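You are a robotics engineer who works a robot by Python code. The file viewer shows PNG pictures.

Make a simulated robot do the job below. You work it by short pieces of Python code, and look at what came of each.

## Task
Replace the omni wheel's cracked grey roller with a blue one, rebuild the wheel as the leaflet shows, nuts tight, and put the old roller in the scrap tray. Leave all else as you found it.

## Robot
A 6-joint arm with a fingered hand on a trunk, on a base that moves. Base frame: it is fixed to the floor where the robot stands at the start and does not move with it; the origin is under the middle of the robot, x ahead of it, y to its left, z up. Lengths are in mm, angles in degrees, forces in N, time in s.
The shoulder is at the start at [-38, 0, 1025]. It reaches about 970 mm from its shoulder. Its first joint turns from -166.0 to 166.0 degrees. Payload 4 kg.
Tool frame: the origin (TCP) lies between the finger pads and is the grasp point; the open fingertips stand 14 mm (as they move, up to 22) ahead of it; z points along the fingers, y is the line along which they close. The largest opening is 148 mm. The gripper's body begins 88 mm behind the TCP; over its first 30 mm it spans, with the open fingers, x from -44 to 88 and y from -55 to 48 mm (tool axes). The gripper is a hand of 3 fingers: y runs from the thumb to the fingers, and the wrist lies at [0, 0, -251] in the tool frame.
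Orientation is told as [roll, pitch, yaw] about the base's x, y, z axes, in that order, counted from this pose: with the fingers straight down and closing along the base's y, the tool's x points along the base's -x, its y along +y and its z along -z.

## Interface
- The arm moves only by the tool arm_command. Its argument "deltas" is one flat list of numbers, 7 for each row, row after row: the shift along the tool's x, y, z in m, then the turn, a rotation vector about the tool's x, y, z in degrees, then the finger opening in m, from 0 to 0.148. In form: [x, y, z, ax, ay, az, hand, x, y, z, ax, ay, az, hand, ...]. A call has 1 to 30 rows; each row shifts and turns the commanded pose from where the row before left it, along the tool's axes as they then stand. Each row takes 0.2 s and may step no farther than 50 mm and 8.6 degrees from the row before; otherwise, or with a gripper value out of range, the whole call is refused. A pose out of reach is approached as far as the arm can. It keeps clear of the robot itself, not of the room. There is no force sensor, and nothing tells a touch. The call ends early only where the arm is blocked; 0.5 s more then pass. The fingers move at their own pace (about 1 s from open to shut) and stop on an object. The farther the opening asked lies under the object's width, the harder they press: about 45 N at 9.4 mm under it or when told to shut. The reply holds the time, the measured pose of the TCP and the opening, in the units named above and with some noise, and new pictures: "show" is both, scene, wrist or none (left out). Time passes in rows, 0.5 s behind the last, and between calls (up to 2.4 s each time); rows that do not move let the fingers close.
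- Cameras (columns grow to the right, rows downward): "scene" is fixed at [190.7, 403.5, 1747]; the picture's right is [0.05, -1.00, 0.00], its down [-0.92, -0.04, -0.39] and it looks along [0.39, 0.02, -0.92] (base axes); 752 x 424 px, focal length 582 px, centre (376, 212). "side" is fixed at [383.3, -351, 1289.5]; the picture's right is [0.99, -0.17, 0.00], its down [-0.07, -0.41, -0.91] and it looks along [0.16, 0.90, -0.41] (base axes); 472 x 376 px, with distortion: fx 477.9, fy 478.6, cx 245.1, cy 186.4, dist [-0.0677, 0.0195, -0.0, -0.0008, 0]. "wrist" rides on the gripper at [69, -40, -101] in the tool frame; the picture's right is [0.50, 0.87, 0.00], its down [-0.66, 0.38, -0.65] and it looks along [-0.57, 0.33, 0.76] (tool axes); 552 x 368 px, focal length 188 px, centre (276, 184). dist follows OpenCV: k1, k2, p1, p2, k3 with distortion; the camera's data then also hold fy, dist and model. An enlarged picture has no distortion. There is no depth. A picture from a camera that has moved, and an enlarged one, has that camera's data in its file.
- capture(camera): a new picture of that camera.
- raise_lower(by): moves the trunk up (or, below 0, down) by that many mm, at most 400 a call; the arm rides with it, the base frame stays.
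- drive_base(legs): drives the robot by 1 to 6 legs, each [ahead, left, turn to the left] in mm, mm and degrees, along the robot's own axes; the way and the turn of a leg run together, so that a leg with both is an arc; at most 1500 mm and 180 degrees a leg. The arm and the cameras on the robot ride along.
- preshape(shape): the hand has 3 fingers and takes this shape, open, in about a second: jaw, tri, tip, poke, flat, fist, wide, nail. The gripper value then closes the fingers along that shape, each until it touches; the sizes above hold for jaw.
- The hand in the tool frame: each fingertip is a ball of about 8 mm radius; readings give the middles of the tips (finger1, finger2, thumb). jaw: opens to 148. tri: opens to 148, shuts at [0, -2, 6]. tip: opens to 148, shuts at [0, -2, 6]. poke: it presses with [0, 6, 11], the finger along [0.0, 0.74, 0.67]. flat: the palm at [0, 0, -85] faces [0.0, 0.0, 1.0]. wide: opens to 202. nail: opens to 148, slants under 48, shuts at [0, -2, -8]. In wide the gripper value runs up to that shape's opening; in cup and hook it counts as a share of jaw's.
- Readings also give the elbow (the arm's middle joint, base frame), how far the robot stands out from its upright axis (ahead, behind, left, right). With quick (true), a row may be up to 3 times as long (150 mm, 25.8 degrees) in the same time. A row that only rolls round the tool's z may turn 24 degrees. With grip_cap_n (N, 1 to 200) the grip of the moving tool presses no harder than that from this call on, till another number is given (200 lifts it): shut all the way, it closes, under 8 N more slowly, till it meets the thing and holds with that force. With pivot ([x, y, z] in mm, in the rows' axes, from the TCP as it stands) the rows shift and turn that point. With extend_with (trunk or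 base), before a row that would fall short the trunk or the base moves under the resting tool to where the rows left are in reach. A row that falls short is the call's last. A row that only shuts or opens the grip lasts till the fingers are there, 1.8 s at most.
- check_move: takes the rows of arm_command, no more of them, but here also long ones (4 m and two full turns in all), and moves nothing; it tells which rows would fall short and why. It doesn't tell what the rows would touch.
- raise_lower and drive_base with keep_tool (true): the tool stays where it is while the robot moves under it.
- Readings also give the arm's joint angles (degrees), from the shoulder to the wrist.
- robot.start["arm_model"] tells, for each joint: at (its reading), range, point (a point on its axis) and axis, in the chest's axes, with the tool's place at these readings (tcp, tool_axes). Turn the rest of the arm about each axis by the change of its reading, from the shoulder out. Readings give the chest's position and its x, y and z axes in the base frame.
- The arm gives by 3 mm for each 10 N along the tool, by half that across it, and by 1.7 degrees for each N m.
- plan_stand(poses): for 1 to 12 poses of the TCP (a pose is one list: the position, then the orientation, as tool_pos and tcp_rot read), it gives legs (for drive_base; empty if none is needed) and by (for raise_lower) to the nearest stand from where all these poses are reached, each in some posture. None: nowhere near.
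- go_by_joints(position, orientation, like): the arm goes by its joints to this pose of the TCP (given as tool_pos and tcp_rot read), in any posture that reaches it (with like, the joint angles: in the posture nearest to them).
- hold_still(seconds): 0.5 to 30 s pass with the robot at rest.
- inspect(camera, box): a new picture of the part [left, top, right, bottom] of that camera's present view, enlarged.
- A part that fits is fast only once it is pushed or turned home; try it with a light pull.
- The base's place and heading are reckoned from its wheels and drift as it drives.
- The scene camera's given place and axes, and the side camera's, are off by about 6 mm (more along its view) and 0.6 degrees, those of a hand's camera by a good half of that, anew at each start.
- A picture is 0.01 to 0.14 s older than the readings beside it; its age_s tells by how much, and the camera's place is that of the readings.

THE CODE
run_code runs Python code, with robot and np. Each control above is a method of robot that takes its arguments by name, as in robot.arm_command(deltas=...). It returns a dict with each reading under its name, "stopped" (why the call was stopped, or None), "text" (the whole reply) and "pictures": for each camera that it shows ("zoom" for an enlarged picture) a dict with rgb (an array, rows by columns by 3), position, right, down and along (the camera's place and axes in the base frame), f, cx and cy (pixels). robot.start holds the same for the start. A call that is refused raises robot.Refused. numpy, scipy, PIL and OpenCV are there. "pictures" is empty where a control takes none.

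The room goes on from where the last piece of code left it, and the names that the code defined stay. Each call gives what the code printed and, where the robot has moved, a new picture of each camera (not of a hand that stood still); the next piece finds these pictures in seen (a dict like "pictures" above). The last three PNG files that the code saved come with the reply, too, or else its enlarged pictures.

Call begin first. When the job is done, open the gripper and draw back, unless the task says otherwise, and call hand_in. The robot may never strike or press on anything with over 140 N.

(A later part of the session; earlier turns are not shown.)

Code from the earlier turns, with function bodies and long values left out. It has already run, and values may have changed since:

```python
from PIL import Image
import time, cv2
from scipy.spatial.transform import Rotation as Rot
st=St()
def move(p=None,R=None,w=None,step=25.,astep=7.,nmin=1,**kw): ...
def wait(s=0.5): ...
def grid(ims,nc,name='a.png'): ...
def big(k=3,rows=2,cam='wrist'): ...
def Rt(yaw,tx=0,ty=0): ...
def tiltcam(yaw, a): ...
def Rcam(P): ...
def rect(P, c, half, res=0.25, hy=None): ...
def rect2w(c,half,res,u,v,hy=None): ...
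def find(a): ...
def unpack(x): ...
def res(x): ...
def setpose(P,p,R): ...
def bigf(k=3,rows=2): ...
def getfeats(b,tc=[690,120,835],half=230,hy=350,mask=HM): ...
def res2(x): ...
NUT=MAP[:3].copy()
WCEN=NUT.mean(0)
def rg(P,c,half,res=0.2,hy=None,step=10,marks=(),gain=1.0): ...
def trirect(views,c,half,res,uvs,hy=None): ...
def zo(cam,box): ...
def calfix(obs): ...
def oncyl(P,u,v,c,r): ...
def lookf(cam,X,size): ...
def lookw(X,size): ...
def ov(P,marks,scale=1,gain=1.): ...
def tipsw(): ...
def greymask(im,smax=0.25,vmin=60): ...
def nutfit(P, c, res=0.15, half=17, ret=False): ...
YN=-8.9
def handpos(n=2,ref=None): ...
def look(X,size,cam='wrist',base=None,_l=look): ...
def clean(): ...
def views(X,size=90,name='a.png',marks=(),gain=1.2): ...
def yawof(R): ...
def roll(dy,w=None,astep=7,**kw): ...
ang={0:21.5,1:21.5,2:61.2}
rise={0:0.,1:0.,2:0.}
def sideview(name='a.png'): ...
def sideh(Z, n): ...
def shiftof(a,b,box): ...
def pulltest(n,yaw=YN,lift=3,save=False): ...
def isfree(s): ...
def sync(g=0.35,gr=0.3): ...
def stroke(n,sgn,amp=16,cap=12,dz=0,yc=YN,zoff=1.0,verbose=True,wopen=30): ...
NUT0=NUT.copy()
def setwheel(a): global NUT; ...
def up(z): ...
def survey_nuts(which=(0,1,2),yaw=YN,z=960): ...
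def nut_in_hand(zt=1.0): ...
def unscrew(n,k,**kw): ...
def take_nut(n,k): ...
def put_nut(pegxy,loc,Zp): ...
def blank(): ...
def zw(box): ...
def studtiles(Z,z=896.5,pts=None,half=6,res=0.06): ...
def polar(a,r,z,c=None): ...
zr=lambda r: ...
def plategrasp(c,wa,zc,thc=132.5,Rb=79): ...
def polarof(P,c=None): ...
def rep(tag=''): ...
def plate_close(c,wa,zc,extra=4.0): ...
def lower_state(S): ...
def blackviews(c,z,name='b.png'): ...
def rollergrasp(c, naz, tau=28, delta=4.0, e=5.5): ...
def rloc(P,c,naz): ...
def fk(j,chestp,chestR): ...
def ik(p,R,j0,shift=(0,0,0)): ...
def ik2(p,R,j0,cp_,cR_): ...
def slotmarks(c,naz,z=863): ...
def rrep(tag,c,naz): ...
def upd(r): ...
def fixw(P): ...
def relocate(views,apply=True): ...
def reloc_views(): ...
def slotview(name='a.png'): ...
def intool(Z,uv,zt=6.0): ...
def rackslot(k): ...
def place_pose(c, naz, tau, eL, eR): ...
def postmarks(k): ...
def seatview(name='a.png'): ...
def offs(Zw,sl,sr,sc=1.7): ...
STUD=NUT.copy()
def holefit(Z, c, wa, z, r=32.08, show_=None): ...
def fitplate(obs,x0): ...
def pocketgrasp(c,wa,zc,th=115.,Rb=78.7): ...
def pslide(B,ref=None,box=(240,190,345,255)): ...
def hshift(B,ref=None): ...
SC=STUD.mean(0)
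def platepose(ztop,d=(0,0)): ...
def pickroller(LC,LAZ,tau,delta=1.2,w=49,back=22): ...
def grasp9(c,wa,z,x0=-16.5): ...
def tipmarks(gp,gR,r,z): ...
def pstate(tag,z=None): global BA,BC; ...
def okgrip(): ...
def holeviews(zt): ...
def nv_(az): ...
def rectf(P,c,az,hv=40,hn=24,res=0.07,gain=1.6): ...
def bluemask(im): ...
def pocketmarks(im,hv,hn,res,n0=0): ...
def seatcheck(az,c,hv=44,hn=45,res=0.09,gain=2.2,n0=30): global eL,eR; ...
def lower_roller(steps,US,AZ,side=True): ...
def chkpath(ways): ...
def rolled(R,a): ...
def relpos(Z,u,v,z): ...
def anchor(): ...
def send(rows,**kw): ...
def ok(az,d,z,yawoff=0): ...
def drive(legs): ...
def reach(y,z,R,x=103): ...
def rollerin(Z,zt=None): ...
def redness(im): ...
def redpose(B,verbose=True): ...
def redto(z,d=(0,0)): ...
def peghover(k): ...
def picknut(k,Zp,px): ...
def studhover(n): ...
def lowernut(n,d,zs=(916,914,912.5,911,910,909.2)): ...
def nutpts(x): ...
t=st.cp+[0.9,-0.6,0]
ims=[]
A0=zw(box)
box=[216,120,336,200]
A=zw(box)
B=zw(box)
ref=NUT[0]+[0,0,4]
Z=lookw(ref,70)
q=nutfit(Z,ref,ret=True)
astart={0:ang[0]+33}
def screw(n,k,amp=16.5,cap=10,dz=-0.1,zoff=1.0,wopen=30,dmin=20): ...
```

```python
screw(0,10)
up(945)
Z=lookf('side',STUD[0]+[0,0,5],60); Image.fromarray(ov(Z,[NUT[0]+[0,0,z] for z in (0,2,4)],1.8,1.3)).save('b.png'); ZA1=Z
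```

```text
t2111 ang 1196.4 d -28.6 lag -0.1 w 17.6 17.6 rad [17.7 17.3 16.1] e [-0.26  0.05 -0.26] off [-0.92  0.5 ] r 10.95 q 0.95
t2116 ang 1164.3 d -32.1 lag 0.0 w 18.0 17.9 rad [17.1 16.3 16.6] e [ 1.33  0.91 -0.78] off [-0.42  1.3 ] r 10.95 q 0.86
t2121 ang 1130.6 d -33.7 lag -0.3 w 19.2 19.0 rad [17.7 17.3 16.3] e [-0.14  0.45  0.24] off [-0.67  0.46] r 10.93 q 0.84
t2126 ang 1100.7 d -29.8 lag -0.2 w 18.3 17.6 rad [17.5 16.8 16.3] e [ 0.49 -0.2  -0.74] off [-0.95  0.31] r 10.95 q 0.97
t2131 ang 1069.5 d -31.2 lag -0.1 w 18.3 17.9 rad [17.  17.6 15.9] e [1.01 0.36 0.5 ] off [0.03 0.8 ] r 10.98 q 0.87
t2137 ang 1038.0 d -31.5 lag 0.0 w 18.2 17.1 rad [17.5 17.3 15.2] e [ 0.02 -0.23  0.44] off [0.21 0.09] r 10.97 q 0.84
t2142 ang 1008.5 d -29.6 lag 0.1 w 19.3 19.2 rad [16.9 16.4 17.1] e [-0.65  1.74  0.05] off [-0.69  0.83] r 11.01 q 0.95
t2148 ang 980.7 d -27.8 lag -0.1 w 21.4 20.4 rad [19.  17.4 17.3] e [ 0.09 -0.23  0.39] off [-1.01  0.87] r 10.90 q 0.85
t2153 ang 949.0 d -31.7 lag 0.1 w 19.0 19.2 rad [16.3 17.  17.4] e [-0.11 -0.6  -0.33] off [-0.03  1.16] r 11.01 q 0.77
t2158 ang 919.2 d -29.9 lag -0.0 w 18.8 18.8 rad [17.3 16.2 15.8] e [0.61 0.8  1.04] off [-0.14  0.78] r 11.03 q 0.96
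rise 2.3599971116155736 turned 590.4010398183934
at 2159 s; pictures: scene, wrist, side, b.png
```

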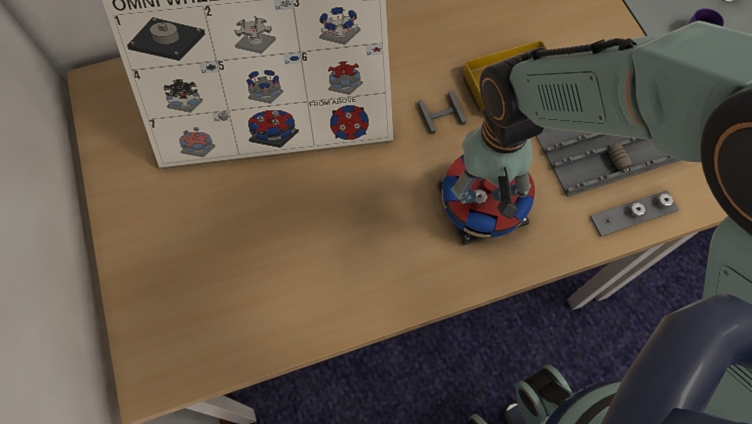

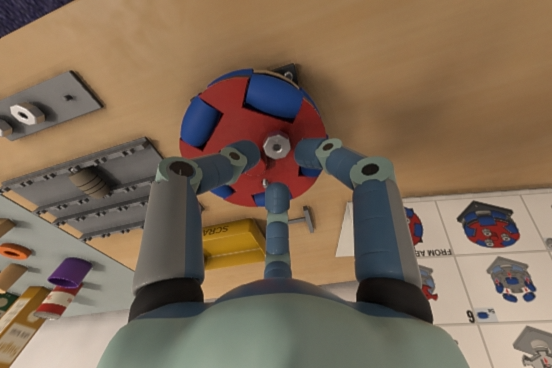

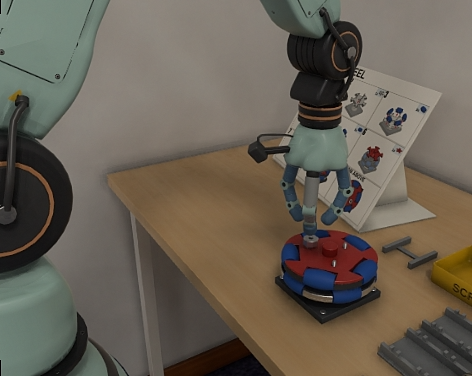

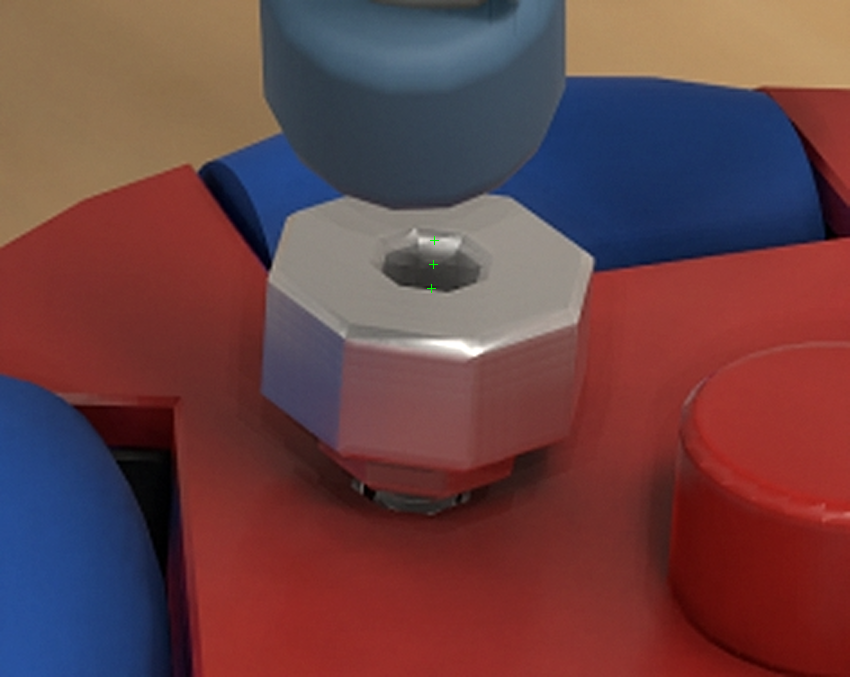

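```python
move([NUT[0][0],NUT[0][1],915],YN+16.5,w=30); screw(0,21)
```

```text
t2165 ang 890.0 d -29.1 lag 0.1 w 20.3 20.5 rad [16.8 17.6 17.3] e [ 0.92 -0.22 -1.13] off [-0.24  0.85] r 11.00 q 0.86
t2170 ang 859.3 d -30.7 lag -0.1 w 17.7 17.7 rad [17.3 17.3 16.4] e [ 1.08  1.03 -0.79] off [0.73 1.93] r 10.98 q 0.83
t2174 ang 826.6 d -32.7 lag 0.1 w 18.6 17.7 rad [17.3 18.5 15.5] e [-0.81  0.34 -0.2 ] off [0.54 0.78] r 10.98 q 0.97
t2179 ang 798.0 d -28.6 lag -0.2 w 18.2 18.5 rad [17.5 18.  15.8] e [0.39 0.03 0.42] off [1.77 0.37] r 11.10 q 0.90
t2185 ang 767.6 d -30.3 lag -0.2 w 17.9 18.1 rad [15.5 17.7 16.2] e [-0.89  0.07 -0.22] off [1.24 0.68] r 11.06 q 0.80
t2190 ang 735.6 d -32.0 lag -0.2 w 19.4 19.8 rad [16.6 18.6 16.4] e [-0.22  0.62 -0.99] off [0.74 0.47] r 11.04 q 0.97
t2196 ang 704.3 d -31.4 lag 0.0 w 18.2 17.7 rad [17.3 18.  16.8] e [0.81 1.08 0.53] off [ 0.18 -0.15] r 10.95 q 0.95
t2200 ang 676.5 d -27.8 lag -0.2 w 18.2 17.7 rad [16.  17.4 16.5] e [-0.47  0.89 -1.45] off [-0.05  0.23] r 10.94 q 0.86
t2206 ang 646.2 d -30.3 lag 0.2 w 19.8 19.7 rad [16.2 17.  16.6] e [-0.37  1.12  0.2 ] off [0.1  0.35] r 10.99 q 0.96
t2210 ang 615.1 d -31.1 lag -0.0 w 20.0 19.6 rad [16.2 17.6 17.3] e [-0.24  0.85 -0.36] off [0.07 0.09] r 10.98 q 0.93
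t2215 ang 583.6 d -31.5 lag -0.2 w 18.7 19.3 rad [16.9 16.4 16.7] e [-0.04  0.7   0.21] off [-0.27  0.85] r 10.91 q 0.86
t2221 ang 549.1 d -34.5 lag 0.1 w 19.2 18.5 rad [16.9 17.6 16. ] e [ 0.29 -0.52  1.1 ] off [1.01 0.5 ] r 11.02 q 0.86
t2227 ang 518.2 d -30.9 lag -0.1 w 19.0 19.1 rad [16.8 17.6 17.3] e [0.38 0.55 0.22] off [-0.11  0.41] r 10.94 q 0.95
t2232 ang 488.3 d -29.9 lag -0.2 w 18.6 17.6 rad [17.2 17.3 16.4] e [ 0.49 -0.52  0.33] off [0.42 0.14] r 11.00 q 0.87
t2236 ang 456.5 d -31.8 lag -0.2 w 18.9 17.8 rad [16.7 17.1 17.2] e [-0.46 -0.18 -0.2 ] off [-0.15 -0.15] r 10.95 q 0.86
t2241 ang 425.7 d -30.8 lag -0.1 w 18.6 19.0 rad [17.1 17.6 16.7] e [-0.56  0.07 -0.16] off [-0.28 -0.3 ] r 11.01 q 0.97
t2246 ang 397.3 d -28.4 lag -0.3 w 17.5 18.3 rad [16.5 17.4 16.9] e [ 0.28  0.78 -0.95] off [-0.13  0.76] r 10.95 q 0.85
t2252 ang 364.8 d -32.5 lag -0.1 w 18.5 20.0 rad [17.1 17.8 16.3] e [0.68 1.15 1.26] off [0.94 0.39] r 10.92 q 0.87
t2257 ang 333.4 d -31.5 lag 0.0 w 18.5 18.2 rad [17.  17.2 16.6] e [1.   1.46 0.8 ] off [0.94 0.72] r 11.04 q 0.96
t2262 ang 301.8 d -31.6 lag -0.2 w 20.3 19.5 rad [16.7 18.2 17.1] e [-0.35  2.12 -0.03] off [0.35 1.23] r 10.97 q 0.92
t2267 ang 272.2 d -29.6 lag -0.1 w 16.9 18.5 rad [17.4 17.5 17.1] e [-0.19  0.57  0.21] off [0.76 0.87] r 11.01 q 0.81
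rise 0.5630264511035579 turned 1237.3104776027192
at 2267 s; pictures: scene, wrist, side, 3798_zoom.png, 3804_zoom.png, 3810_zoom.png
```

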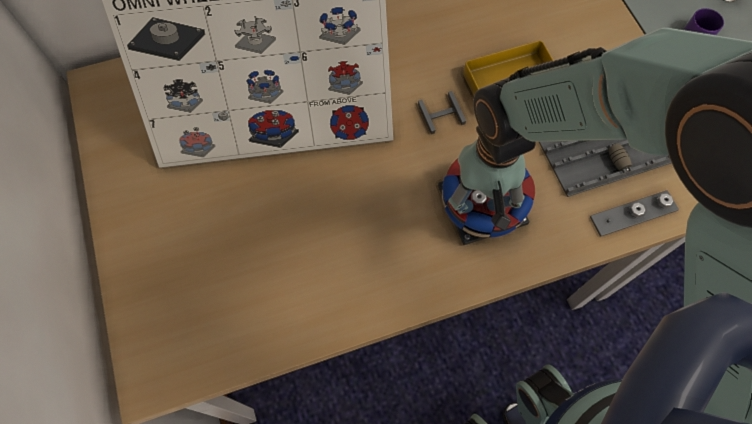

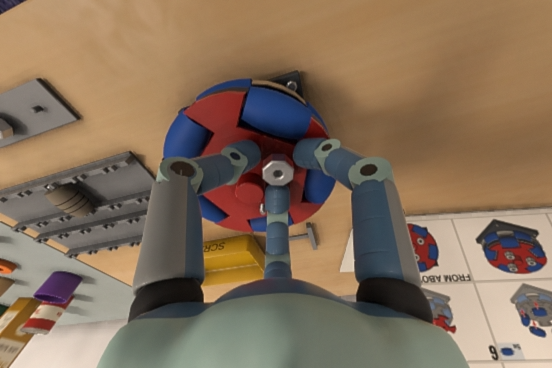

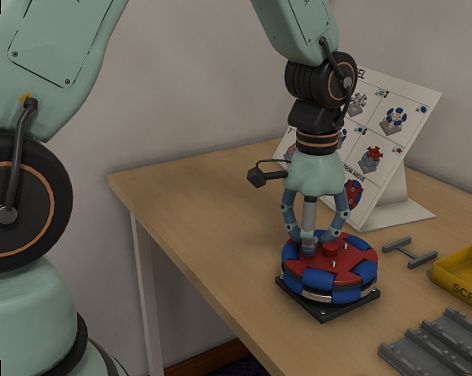

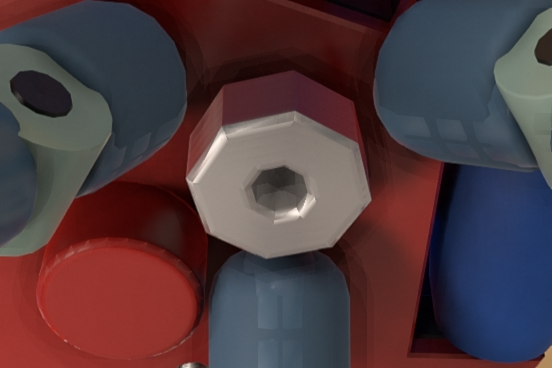

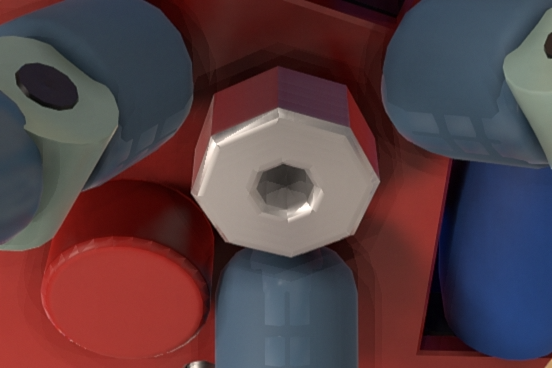

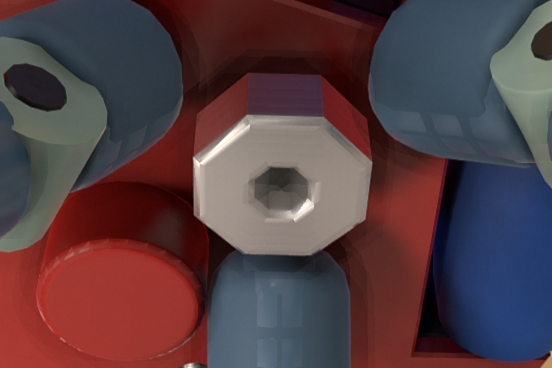

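```python
screw(0,12,dmin=24)
Image.fromarray(ov(lookf('side',STUD[0]+[0,0,5],80),[NUT[0]+[0,0,rise[0]]],1.6,1.4)).save('b.png')
```

```text
t2273 ang 239.9 d -32.3 lag 0.0 w 19.0 18.8 rad [15.5 17.6 16.3] e [-0.37  1.05  0.97] off [0.29 0.57] r 10.99 q 0.95
t2278 ang 209.1 d -30.8 lag 0.2 w 20.6 20.6 rad [15.9 19.1 17.1] e [0.09 0.45 0.89] off [ 0.23 -0.05] r 10.95 q 0.98
t2283 ang 179.3 d -29.8 lag -0.2 w 17.5 17.7 rad [17.6 17.5 15.5] e [0.19 0.12 0.13] off [0.64 1.22] r 11.01 q 0.84
t2288 ang 145.0 d -34.3 lag 0.1 w 17.8 17.8 rad [17.  17.1 15.6] e [-0.94  0.69 -0.46] off [0.46 0.89] r 10.98 q 0.92
t2294 ang 113.7 d -31.3 lag 0.1 w 18.3 18.1 rad [17.5 18.1 15.7] e [-0.47  0.77  1.01] off [0.68 0.74] r 11.02 q 0.97
t2300 ang 89.3 d -24.4 lag 0.0 w 18.4 17.4 rad [15.8 15.8 15.7] e [ 1.27 -0.39 -0.5 ] off [0.65 0.44] r 10.97 q 0.89
t2305 ang 58.9 d -30.3 lag 0.1 w 20.1 20.2 rad [17.5 17.5 15.4] e [ 0.27  2.35 -0.32] off [0.42 0.57] r 11.04 q 0.95
t2310 ang 34.3 d -24.6 lag 0.2 w 21.4 20.2 rad [16.  18.5 16.7] e [-0.55  1.64  0.62] off [0.84 0.84] r 10.97 q 0.91
t2316 ang 12.1 d -22.2 lag -0.0 w 19.9 19.3 rad [16.1 17.4 15.7] e [ 0.68  0.88 -0.76] off [0.87 1.02] r 11.01 q 0.95
short stroke
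rise 0 turned 1497.4868653557296
at 2316 s; pictures: scene, wrist, side, b.png
```

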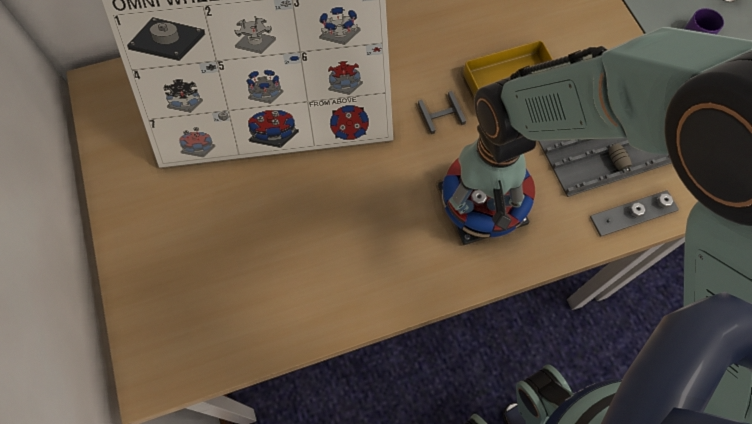

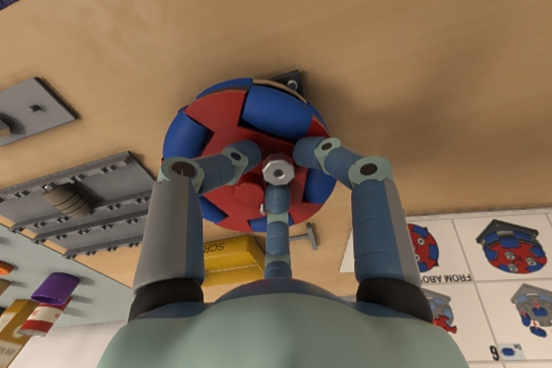

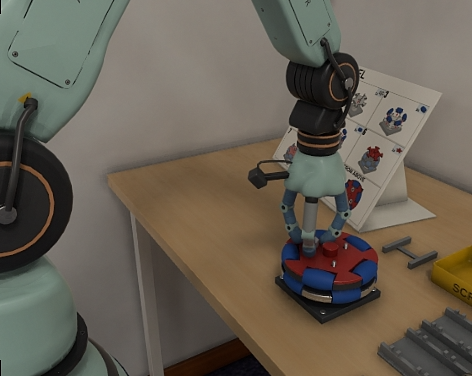

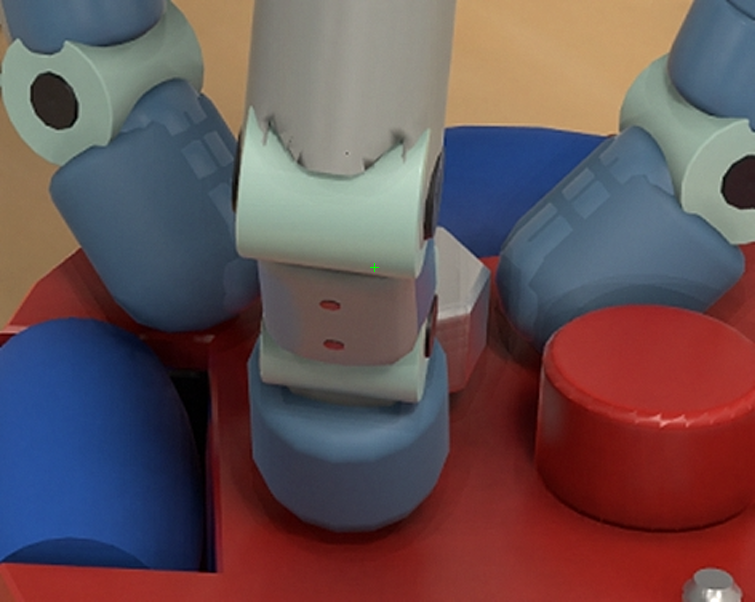

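```python
screw(0,6,dmin=5)
up(945)
Z=lookf('side',STUD[0]+[0,0,5],60); Image.fromarray(ov(Z,[NUT[0]+[0,0,z] for z in (0,2,4)],1.8,1.3)).save('b.png'); ZA2=Z
```

```text
t2321 ang 3.2 d -8.8 lag 0.0 w 20.0 19.9 rad [15.6 17.8 15.6] e [ 0.28  0.75 -0.18] off [1.02 1.28] r 10.97 q 0.90
t2326 ang -13.5 d -16.8 lag -0.1 w 19.2 18.7 rad [18.2 17.6 15.8] e [ 0.98  1.01 -1.28] off [0.91 1.09] r 10.99 q 0.96
t2332 ang -26.1 d -12.6 lag -0.1 w 18.5 18.2 rad [16.2 18.1 15.9] e [ 0.2   2.   -0.63] off [1.08 2.02] r 11.06 q 0.98
t2337 ang -28.0 d -1.9 lag 0.3 w 17.8 16.8 rad [15.5 19.5 13.9] e [-0.81  0.37 -0.68] off [2.42 2.74] r 11.00 q 0.98
short stroke
rise 0 turned 1537.516834753717
at 2337 s; pictures: scene, wrist, side, b.png
```

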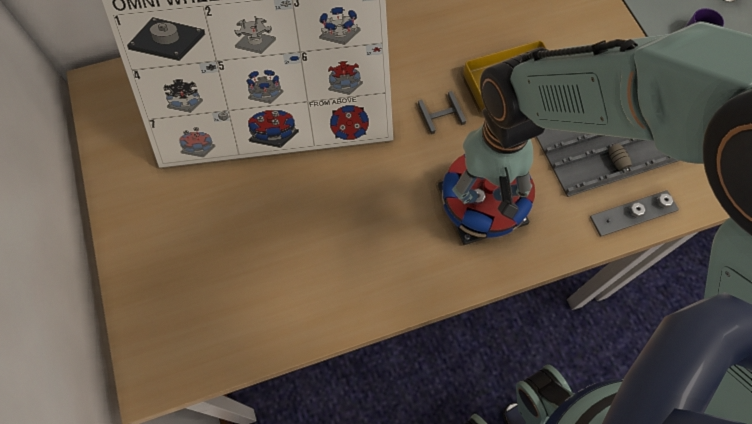

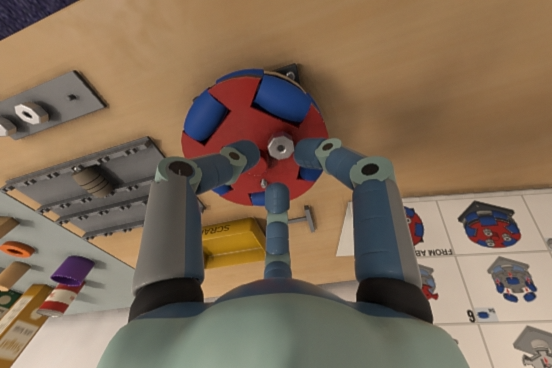

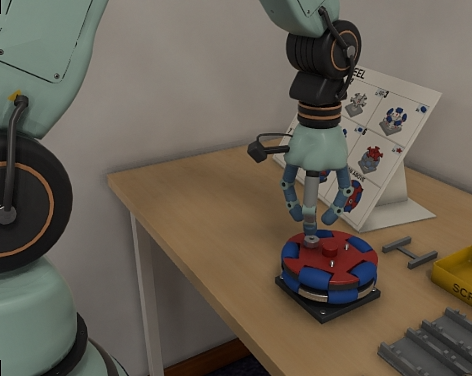

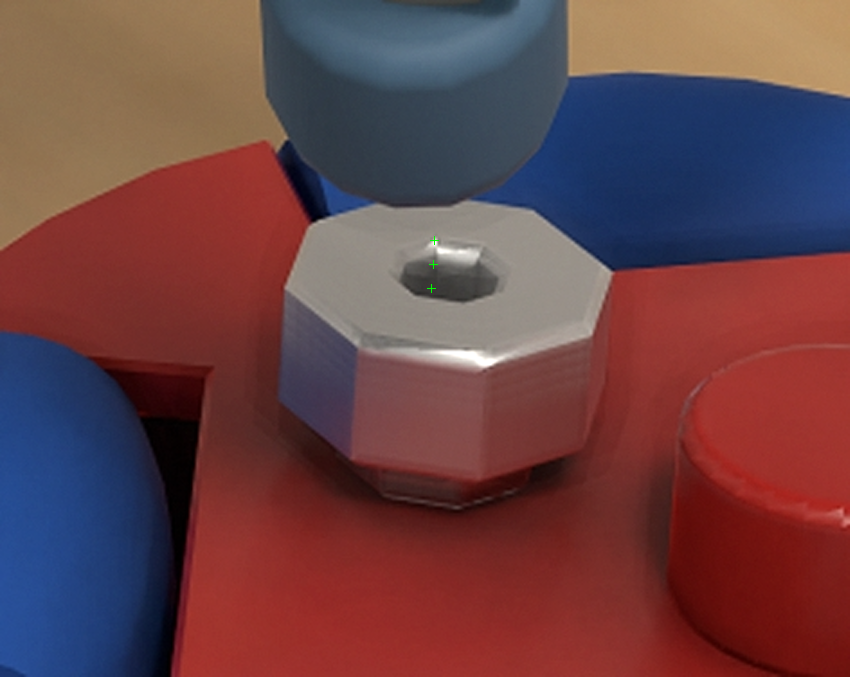

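```python
move(R=YN); move([WCEN[0],WCEN[1],960],YN,w=110); wait(.7); sync(); Z=lookw(WCEN,130)
q=nutfit(Z,NUT[0]); print(q['c']-NUT[0],q['r'],q['a'],q['q'], WCEN, NUT0, SC)
ims=[rg(Z,STUD[k],10,0.04,step=2,marks=[STUD[k]],gain=1.3) for k in (1,2)]+[rg(Z,[WCEN[0],WCEN[1],903],15,0.06,step=2,marks=[[WCEN[0],WCEN[1],903],(WCEN[0],WCEN[1],903,11)],gain=1.3)]
grid(ims,3,'a.png'); Zs=Z
```

```text
[2.61 2.76 0.  ] 10.957323433039164 17.884462832374133 0.977116704805492 [616.78 237.31 905.03] [[591.88 257.42 905.05]
 [646.73 248.83 905.03]
 [611.72 205.67 905.03]] [616.68 237.41 896.5 ]
at 2340 s; pictures: scene, wrist, side, a.png
```

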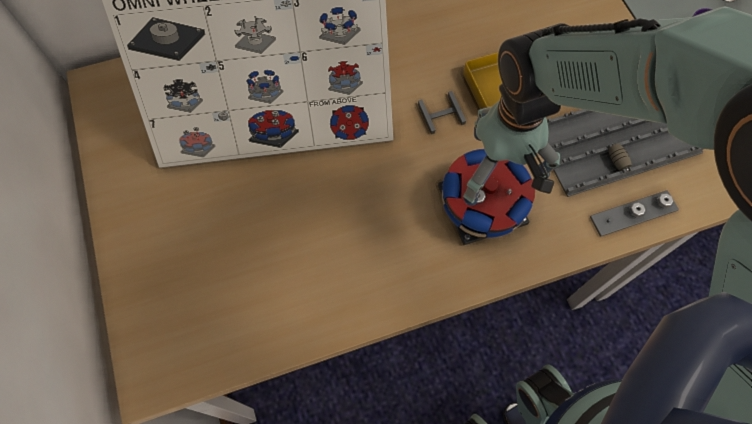

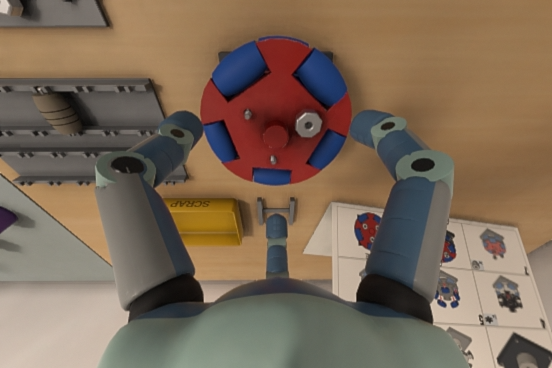

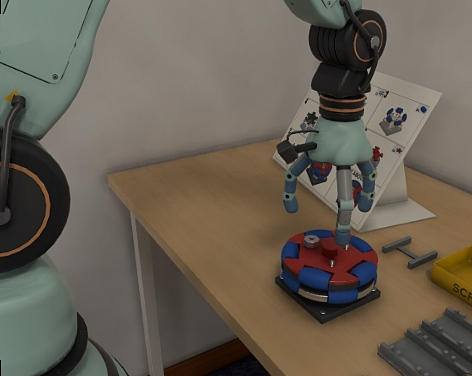

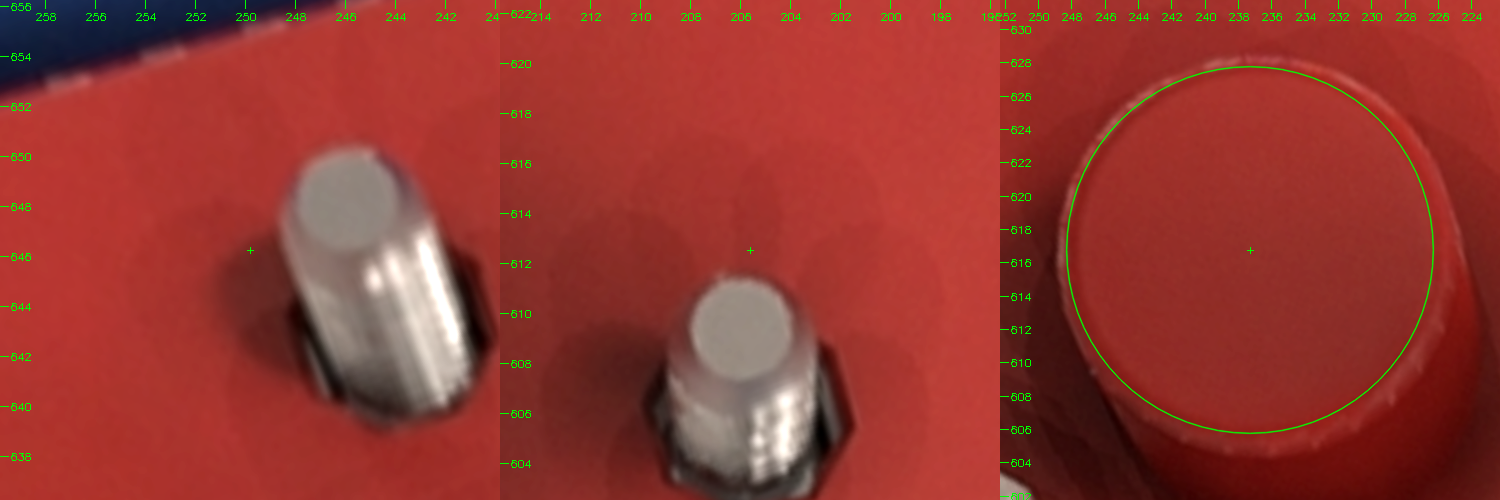

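```python
def setw(a):
    global STUD
    setwheel(a); STUD=NUT+[-0.1,0.1,0]; STUD[:,2]=896.5
setw(-5.1); print(NUT,STUD)
print(rect2w(STUD[1]*0+[646.28,249.82,896.5],10,0.04,347,199), rect2w(np.array([612.56,205.63,896.5]),10,0.04,241,329))
move(w=30); Zp=peghover(1)
```

```text
[[593.77 259.55 905.05]
 [647.64 246.13 905.03]
 [608.92 206.25 905.03]] [[593.67 259.65 896.5 ]
 [647.54 246.23 896.5 ]
 [608.82 206.35 896.5 ]]
[648.3  245.92 896.5 ] [609.38 205.97 896.5 ]
[-0.08 -0.16  0.61]
at 2347 s; pictures: scene, wrist, side, a.png
```

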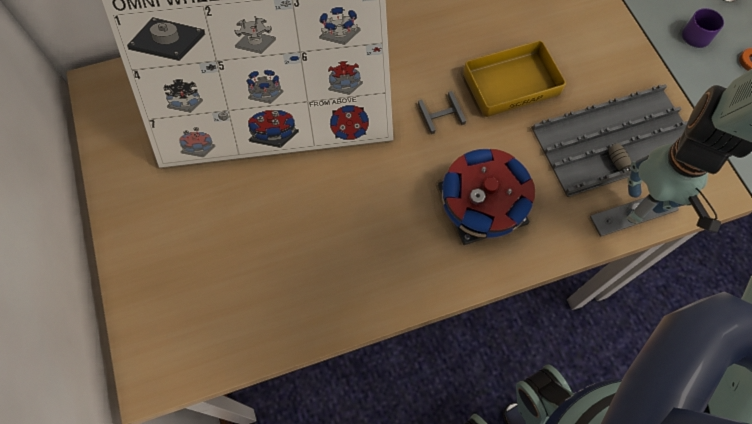

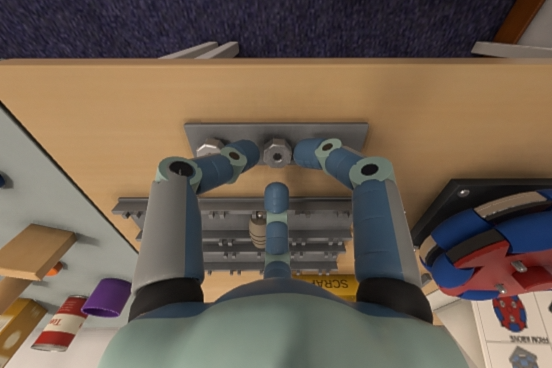

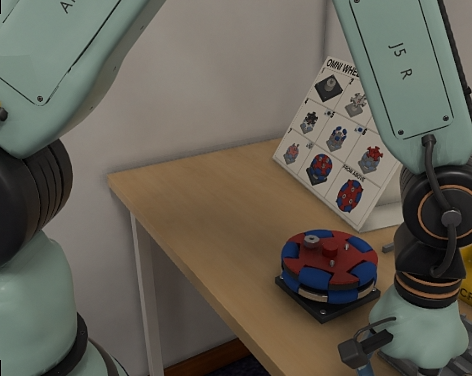

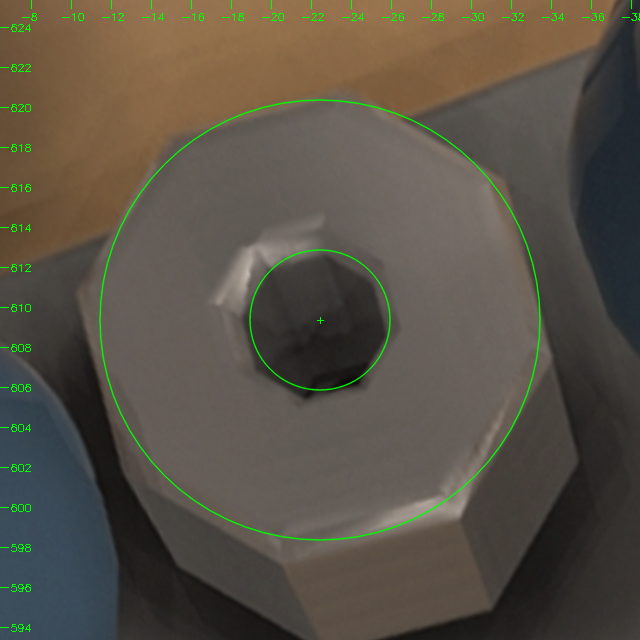

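```python
picknut(1,Zp,(311,325))
```

```text
[-0.27  0.43  0.  ] [-0.19  0.59  0.  ]
at w 30.2 e [-0.83 -1.13  0.14] [ 0.   -0.   -0.11] tips [145.63  23.21 834.74  18.76  21.28 834.84 260.28  24.18 834.84] [23.18 22.3  23.1 ]
2 w 20.2 e [-0.82 -1.33 -0.16] [ 0.   -0.   -0.11] tips [147.6   18.24 835.04  17.21  16.56 835.14 260.81  20.17 834.04] [18.29 17.64 18.91]
6 w 21.0 e [ 0.26  0.48 -0.46] [ 0.   -0.   -0.11] tips [136.35  18.29 835.14  21.37  16.17 834.44 263.9   18.24 835.24] [18.12 15.62 18.91]
10 w 20.3 e [ 0.26  0.68 -0.46] [ 0.   -0.   -0.11] tips [138.46  17.66 835.14  22.25  17.1  834.94 263.83  18.04 835.24] [17.38 16.47 18.91]
2 (-1, 1, 1.0) [ 0.4  1.5 -0.5] 20.5
2 (-1, 1, 1.0) [-0.   0.5  0.3] 20.5
3 (-1, 1, 1.0) [ 1.7  1.7 -0.2] 20.5
4 (0, 0, 1.0) [-0.3 -0.1 -2.1] 20.5
5 (0, 0, 1.0) [ 0.2 -0.   0.8] 20.5
at 2355 s; pictures: scene, wrist, side, a.png
```

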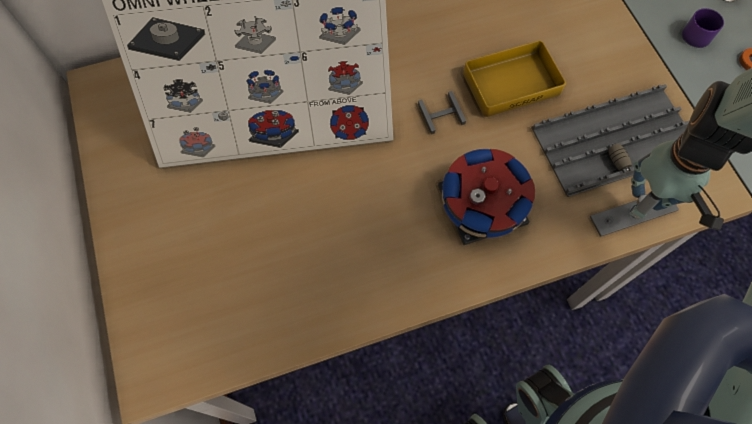

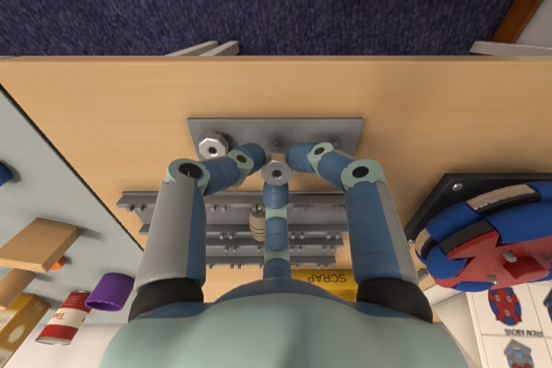

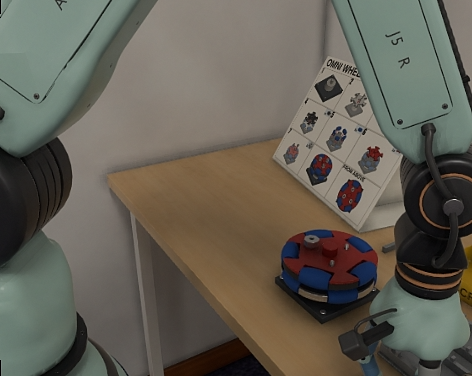

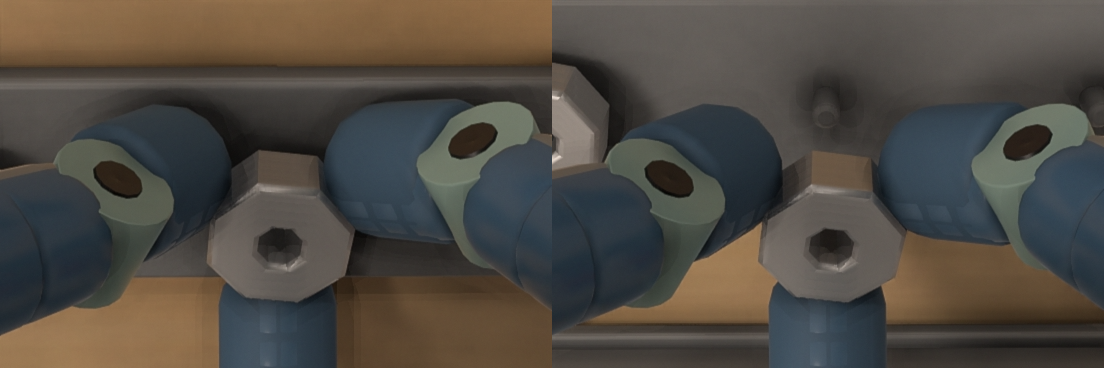

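```python
Zh,ref,q=studhover(1)
for tz in (-1.5,-0.5,0.5,1.5):
    r_=Zh['hp']+Zh['hR']@[0,0,tz]; q_=nutfit(Zh,r_); print(tz,(q_['c']-r_).round(2),round(q_['r'],3),q_['q'])
print(tipsw(), st.p)
Zsd=lookf('side',st.p+[0,0,-15],80); Image.fromarray(ov(Zsd,[Zh['hp'],STUD[1]],1.8,1.3)).save('b.png')
```

```text
fit [0.37 0.28 0.  ] 11.192780143908656 14.959673766158135 0.6841046277665996 [ 0.05  0.42 -0.32]
-1.5 [-1.2  -0.36  0.  ] 10.966 0.6660039761431411
-0.5 [-0.49 -0.07  0.  ] 11.07 0.6594059405940594
0.5 [0.23 0.23 0.  ] 11.174 0.6812749003984063
1.5 [0.94 0.51 0.  ] 11.271 0.7032520325203252
[[634.93 258.58 921.34]
 [663.67 253.39 921.74]
 [645.36 229.98 921.64]] [648.26 247.54 927.64]
at 2363 s; pictures: scene, wrist, side, a.png, b.png
```

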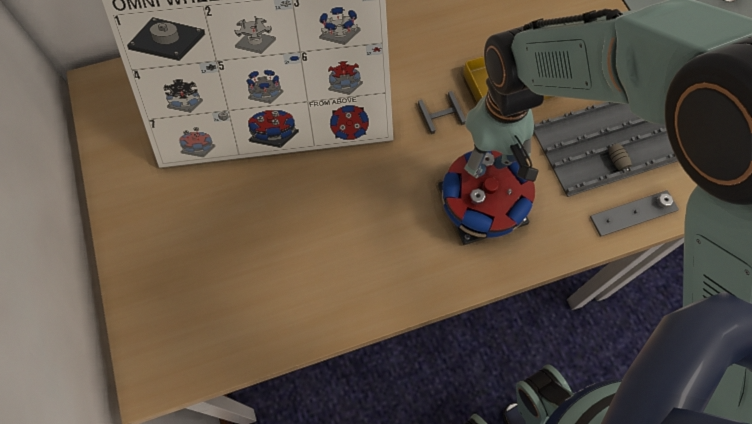

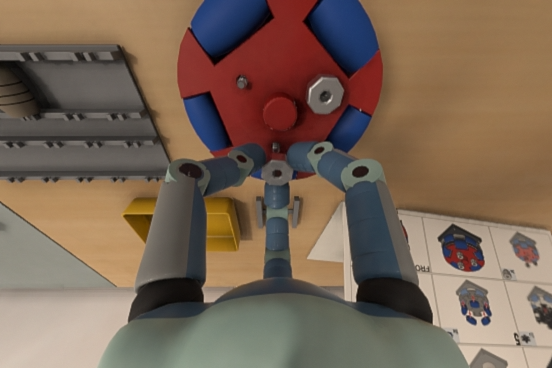

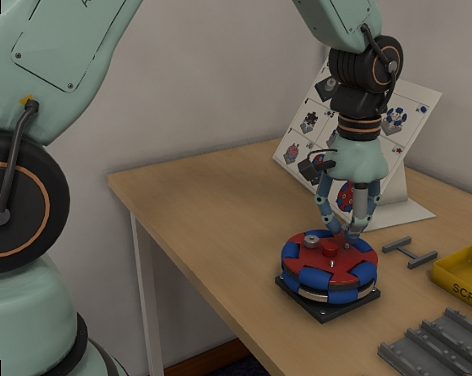

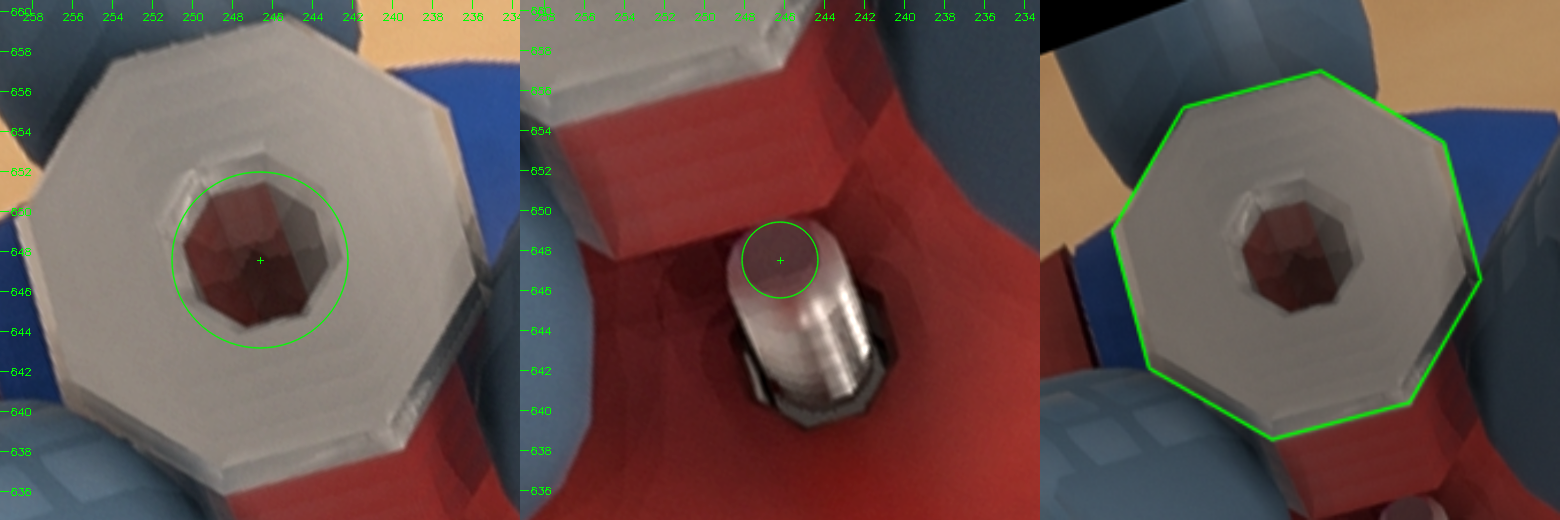

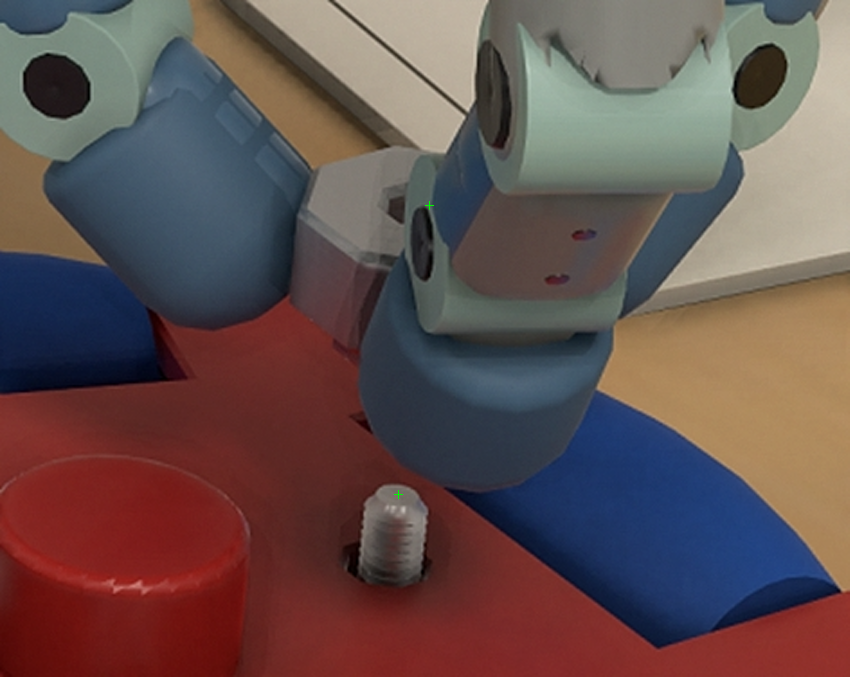

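```python
lowernut(1,(0.6,-0.25),zs=(916,914,912.5,911,910,909.2,908.5))
```

```text
916 [0.2 1.5 1.9] (1, 2, 0.99) 20.4
914 [0.  0.3 0. ] (1, 2, 0.99) 20.4
912.5 [ 0.9 -0.2 -1. ] (1, 2, 0.99) 20.4
911 [ 1.7 -0.3 -0.1] (1, 2, 0.99) 20.4
910 [1.  1.4 0.5] (0, 3, 0.99) 20.3
909.2 [ 0.7  0.5 -0.2] (0, -2, 0.99) 20.4
908.5 [0.8 0.5 0.3] (1, -2, 0.99) 20.7
at 2368 s; pictures: scene, wrist, side, a.png, b.png
```

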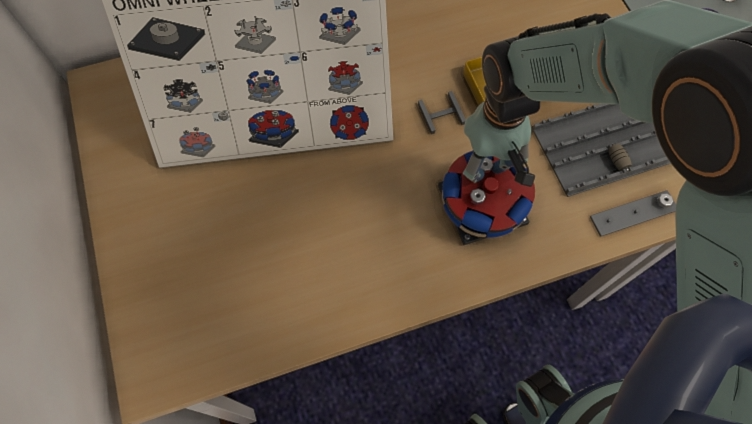

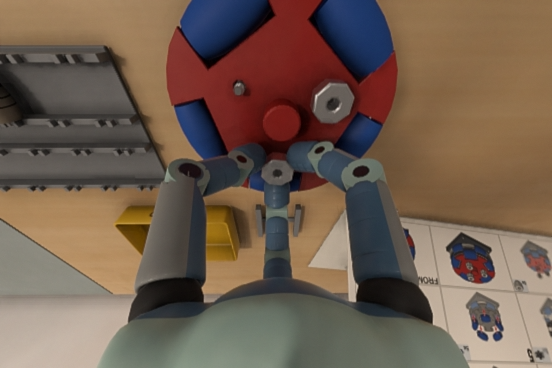

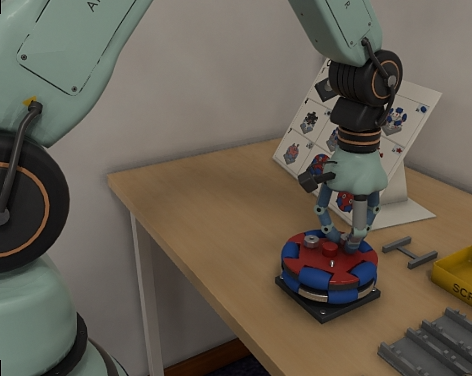

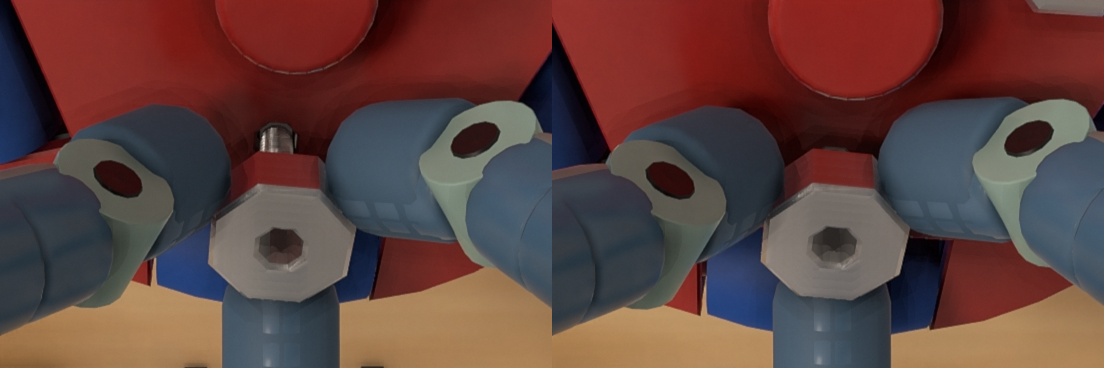

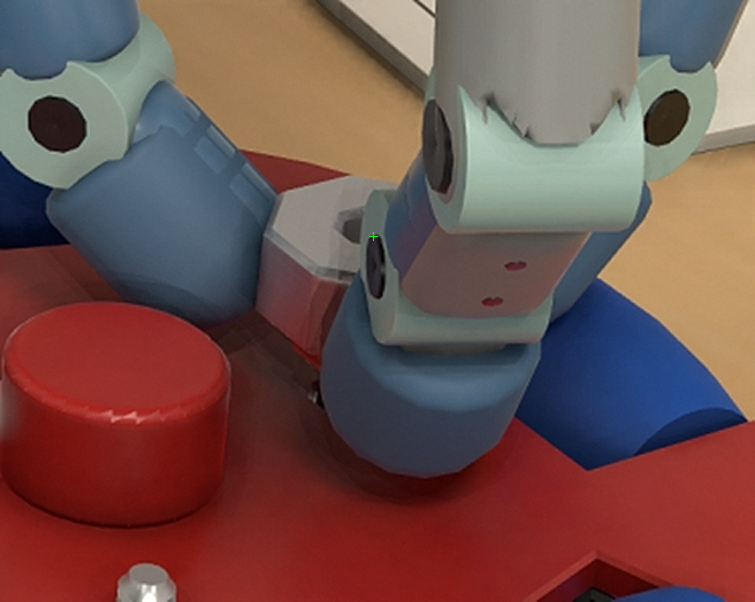

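```python
box=[216,120,336,200]; A=zw(box)
move([st.cp[0],st.cp[1],907.8],YN+16,astep=5); wait(.5); print(st.p-st.cp,st.w)
B=zw(box); print(shiftof(A['rgb'],B['rgb'],(250,225,304,280)))
grid([A['rgb'],B['rgb']],2,'a.png')
Image.fromarray(ov(lookf('side',STUD[1]+[0,0,5],80),[NUT[1]+[0,0,4]],1.6,1.4)).save('b.png')
```

```text
[ 0.93 -0.12  1.34] 20.8
(-1, -2, 0.95)
at 2370 s; pictures: scene, wrist, side, a.png, b.png
```

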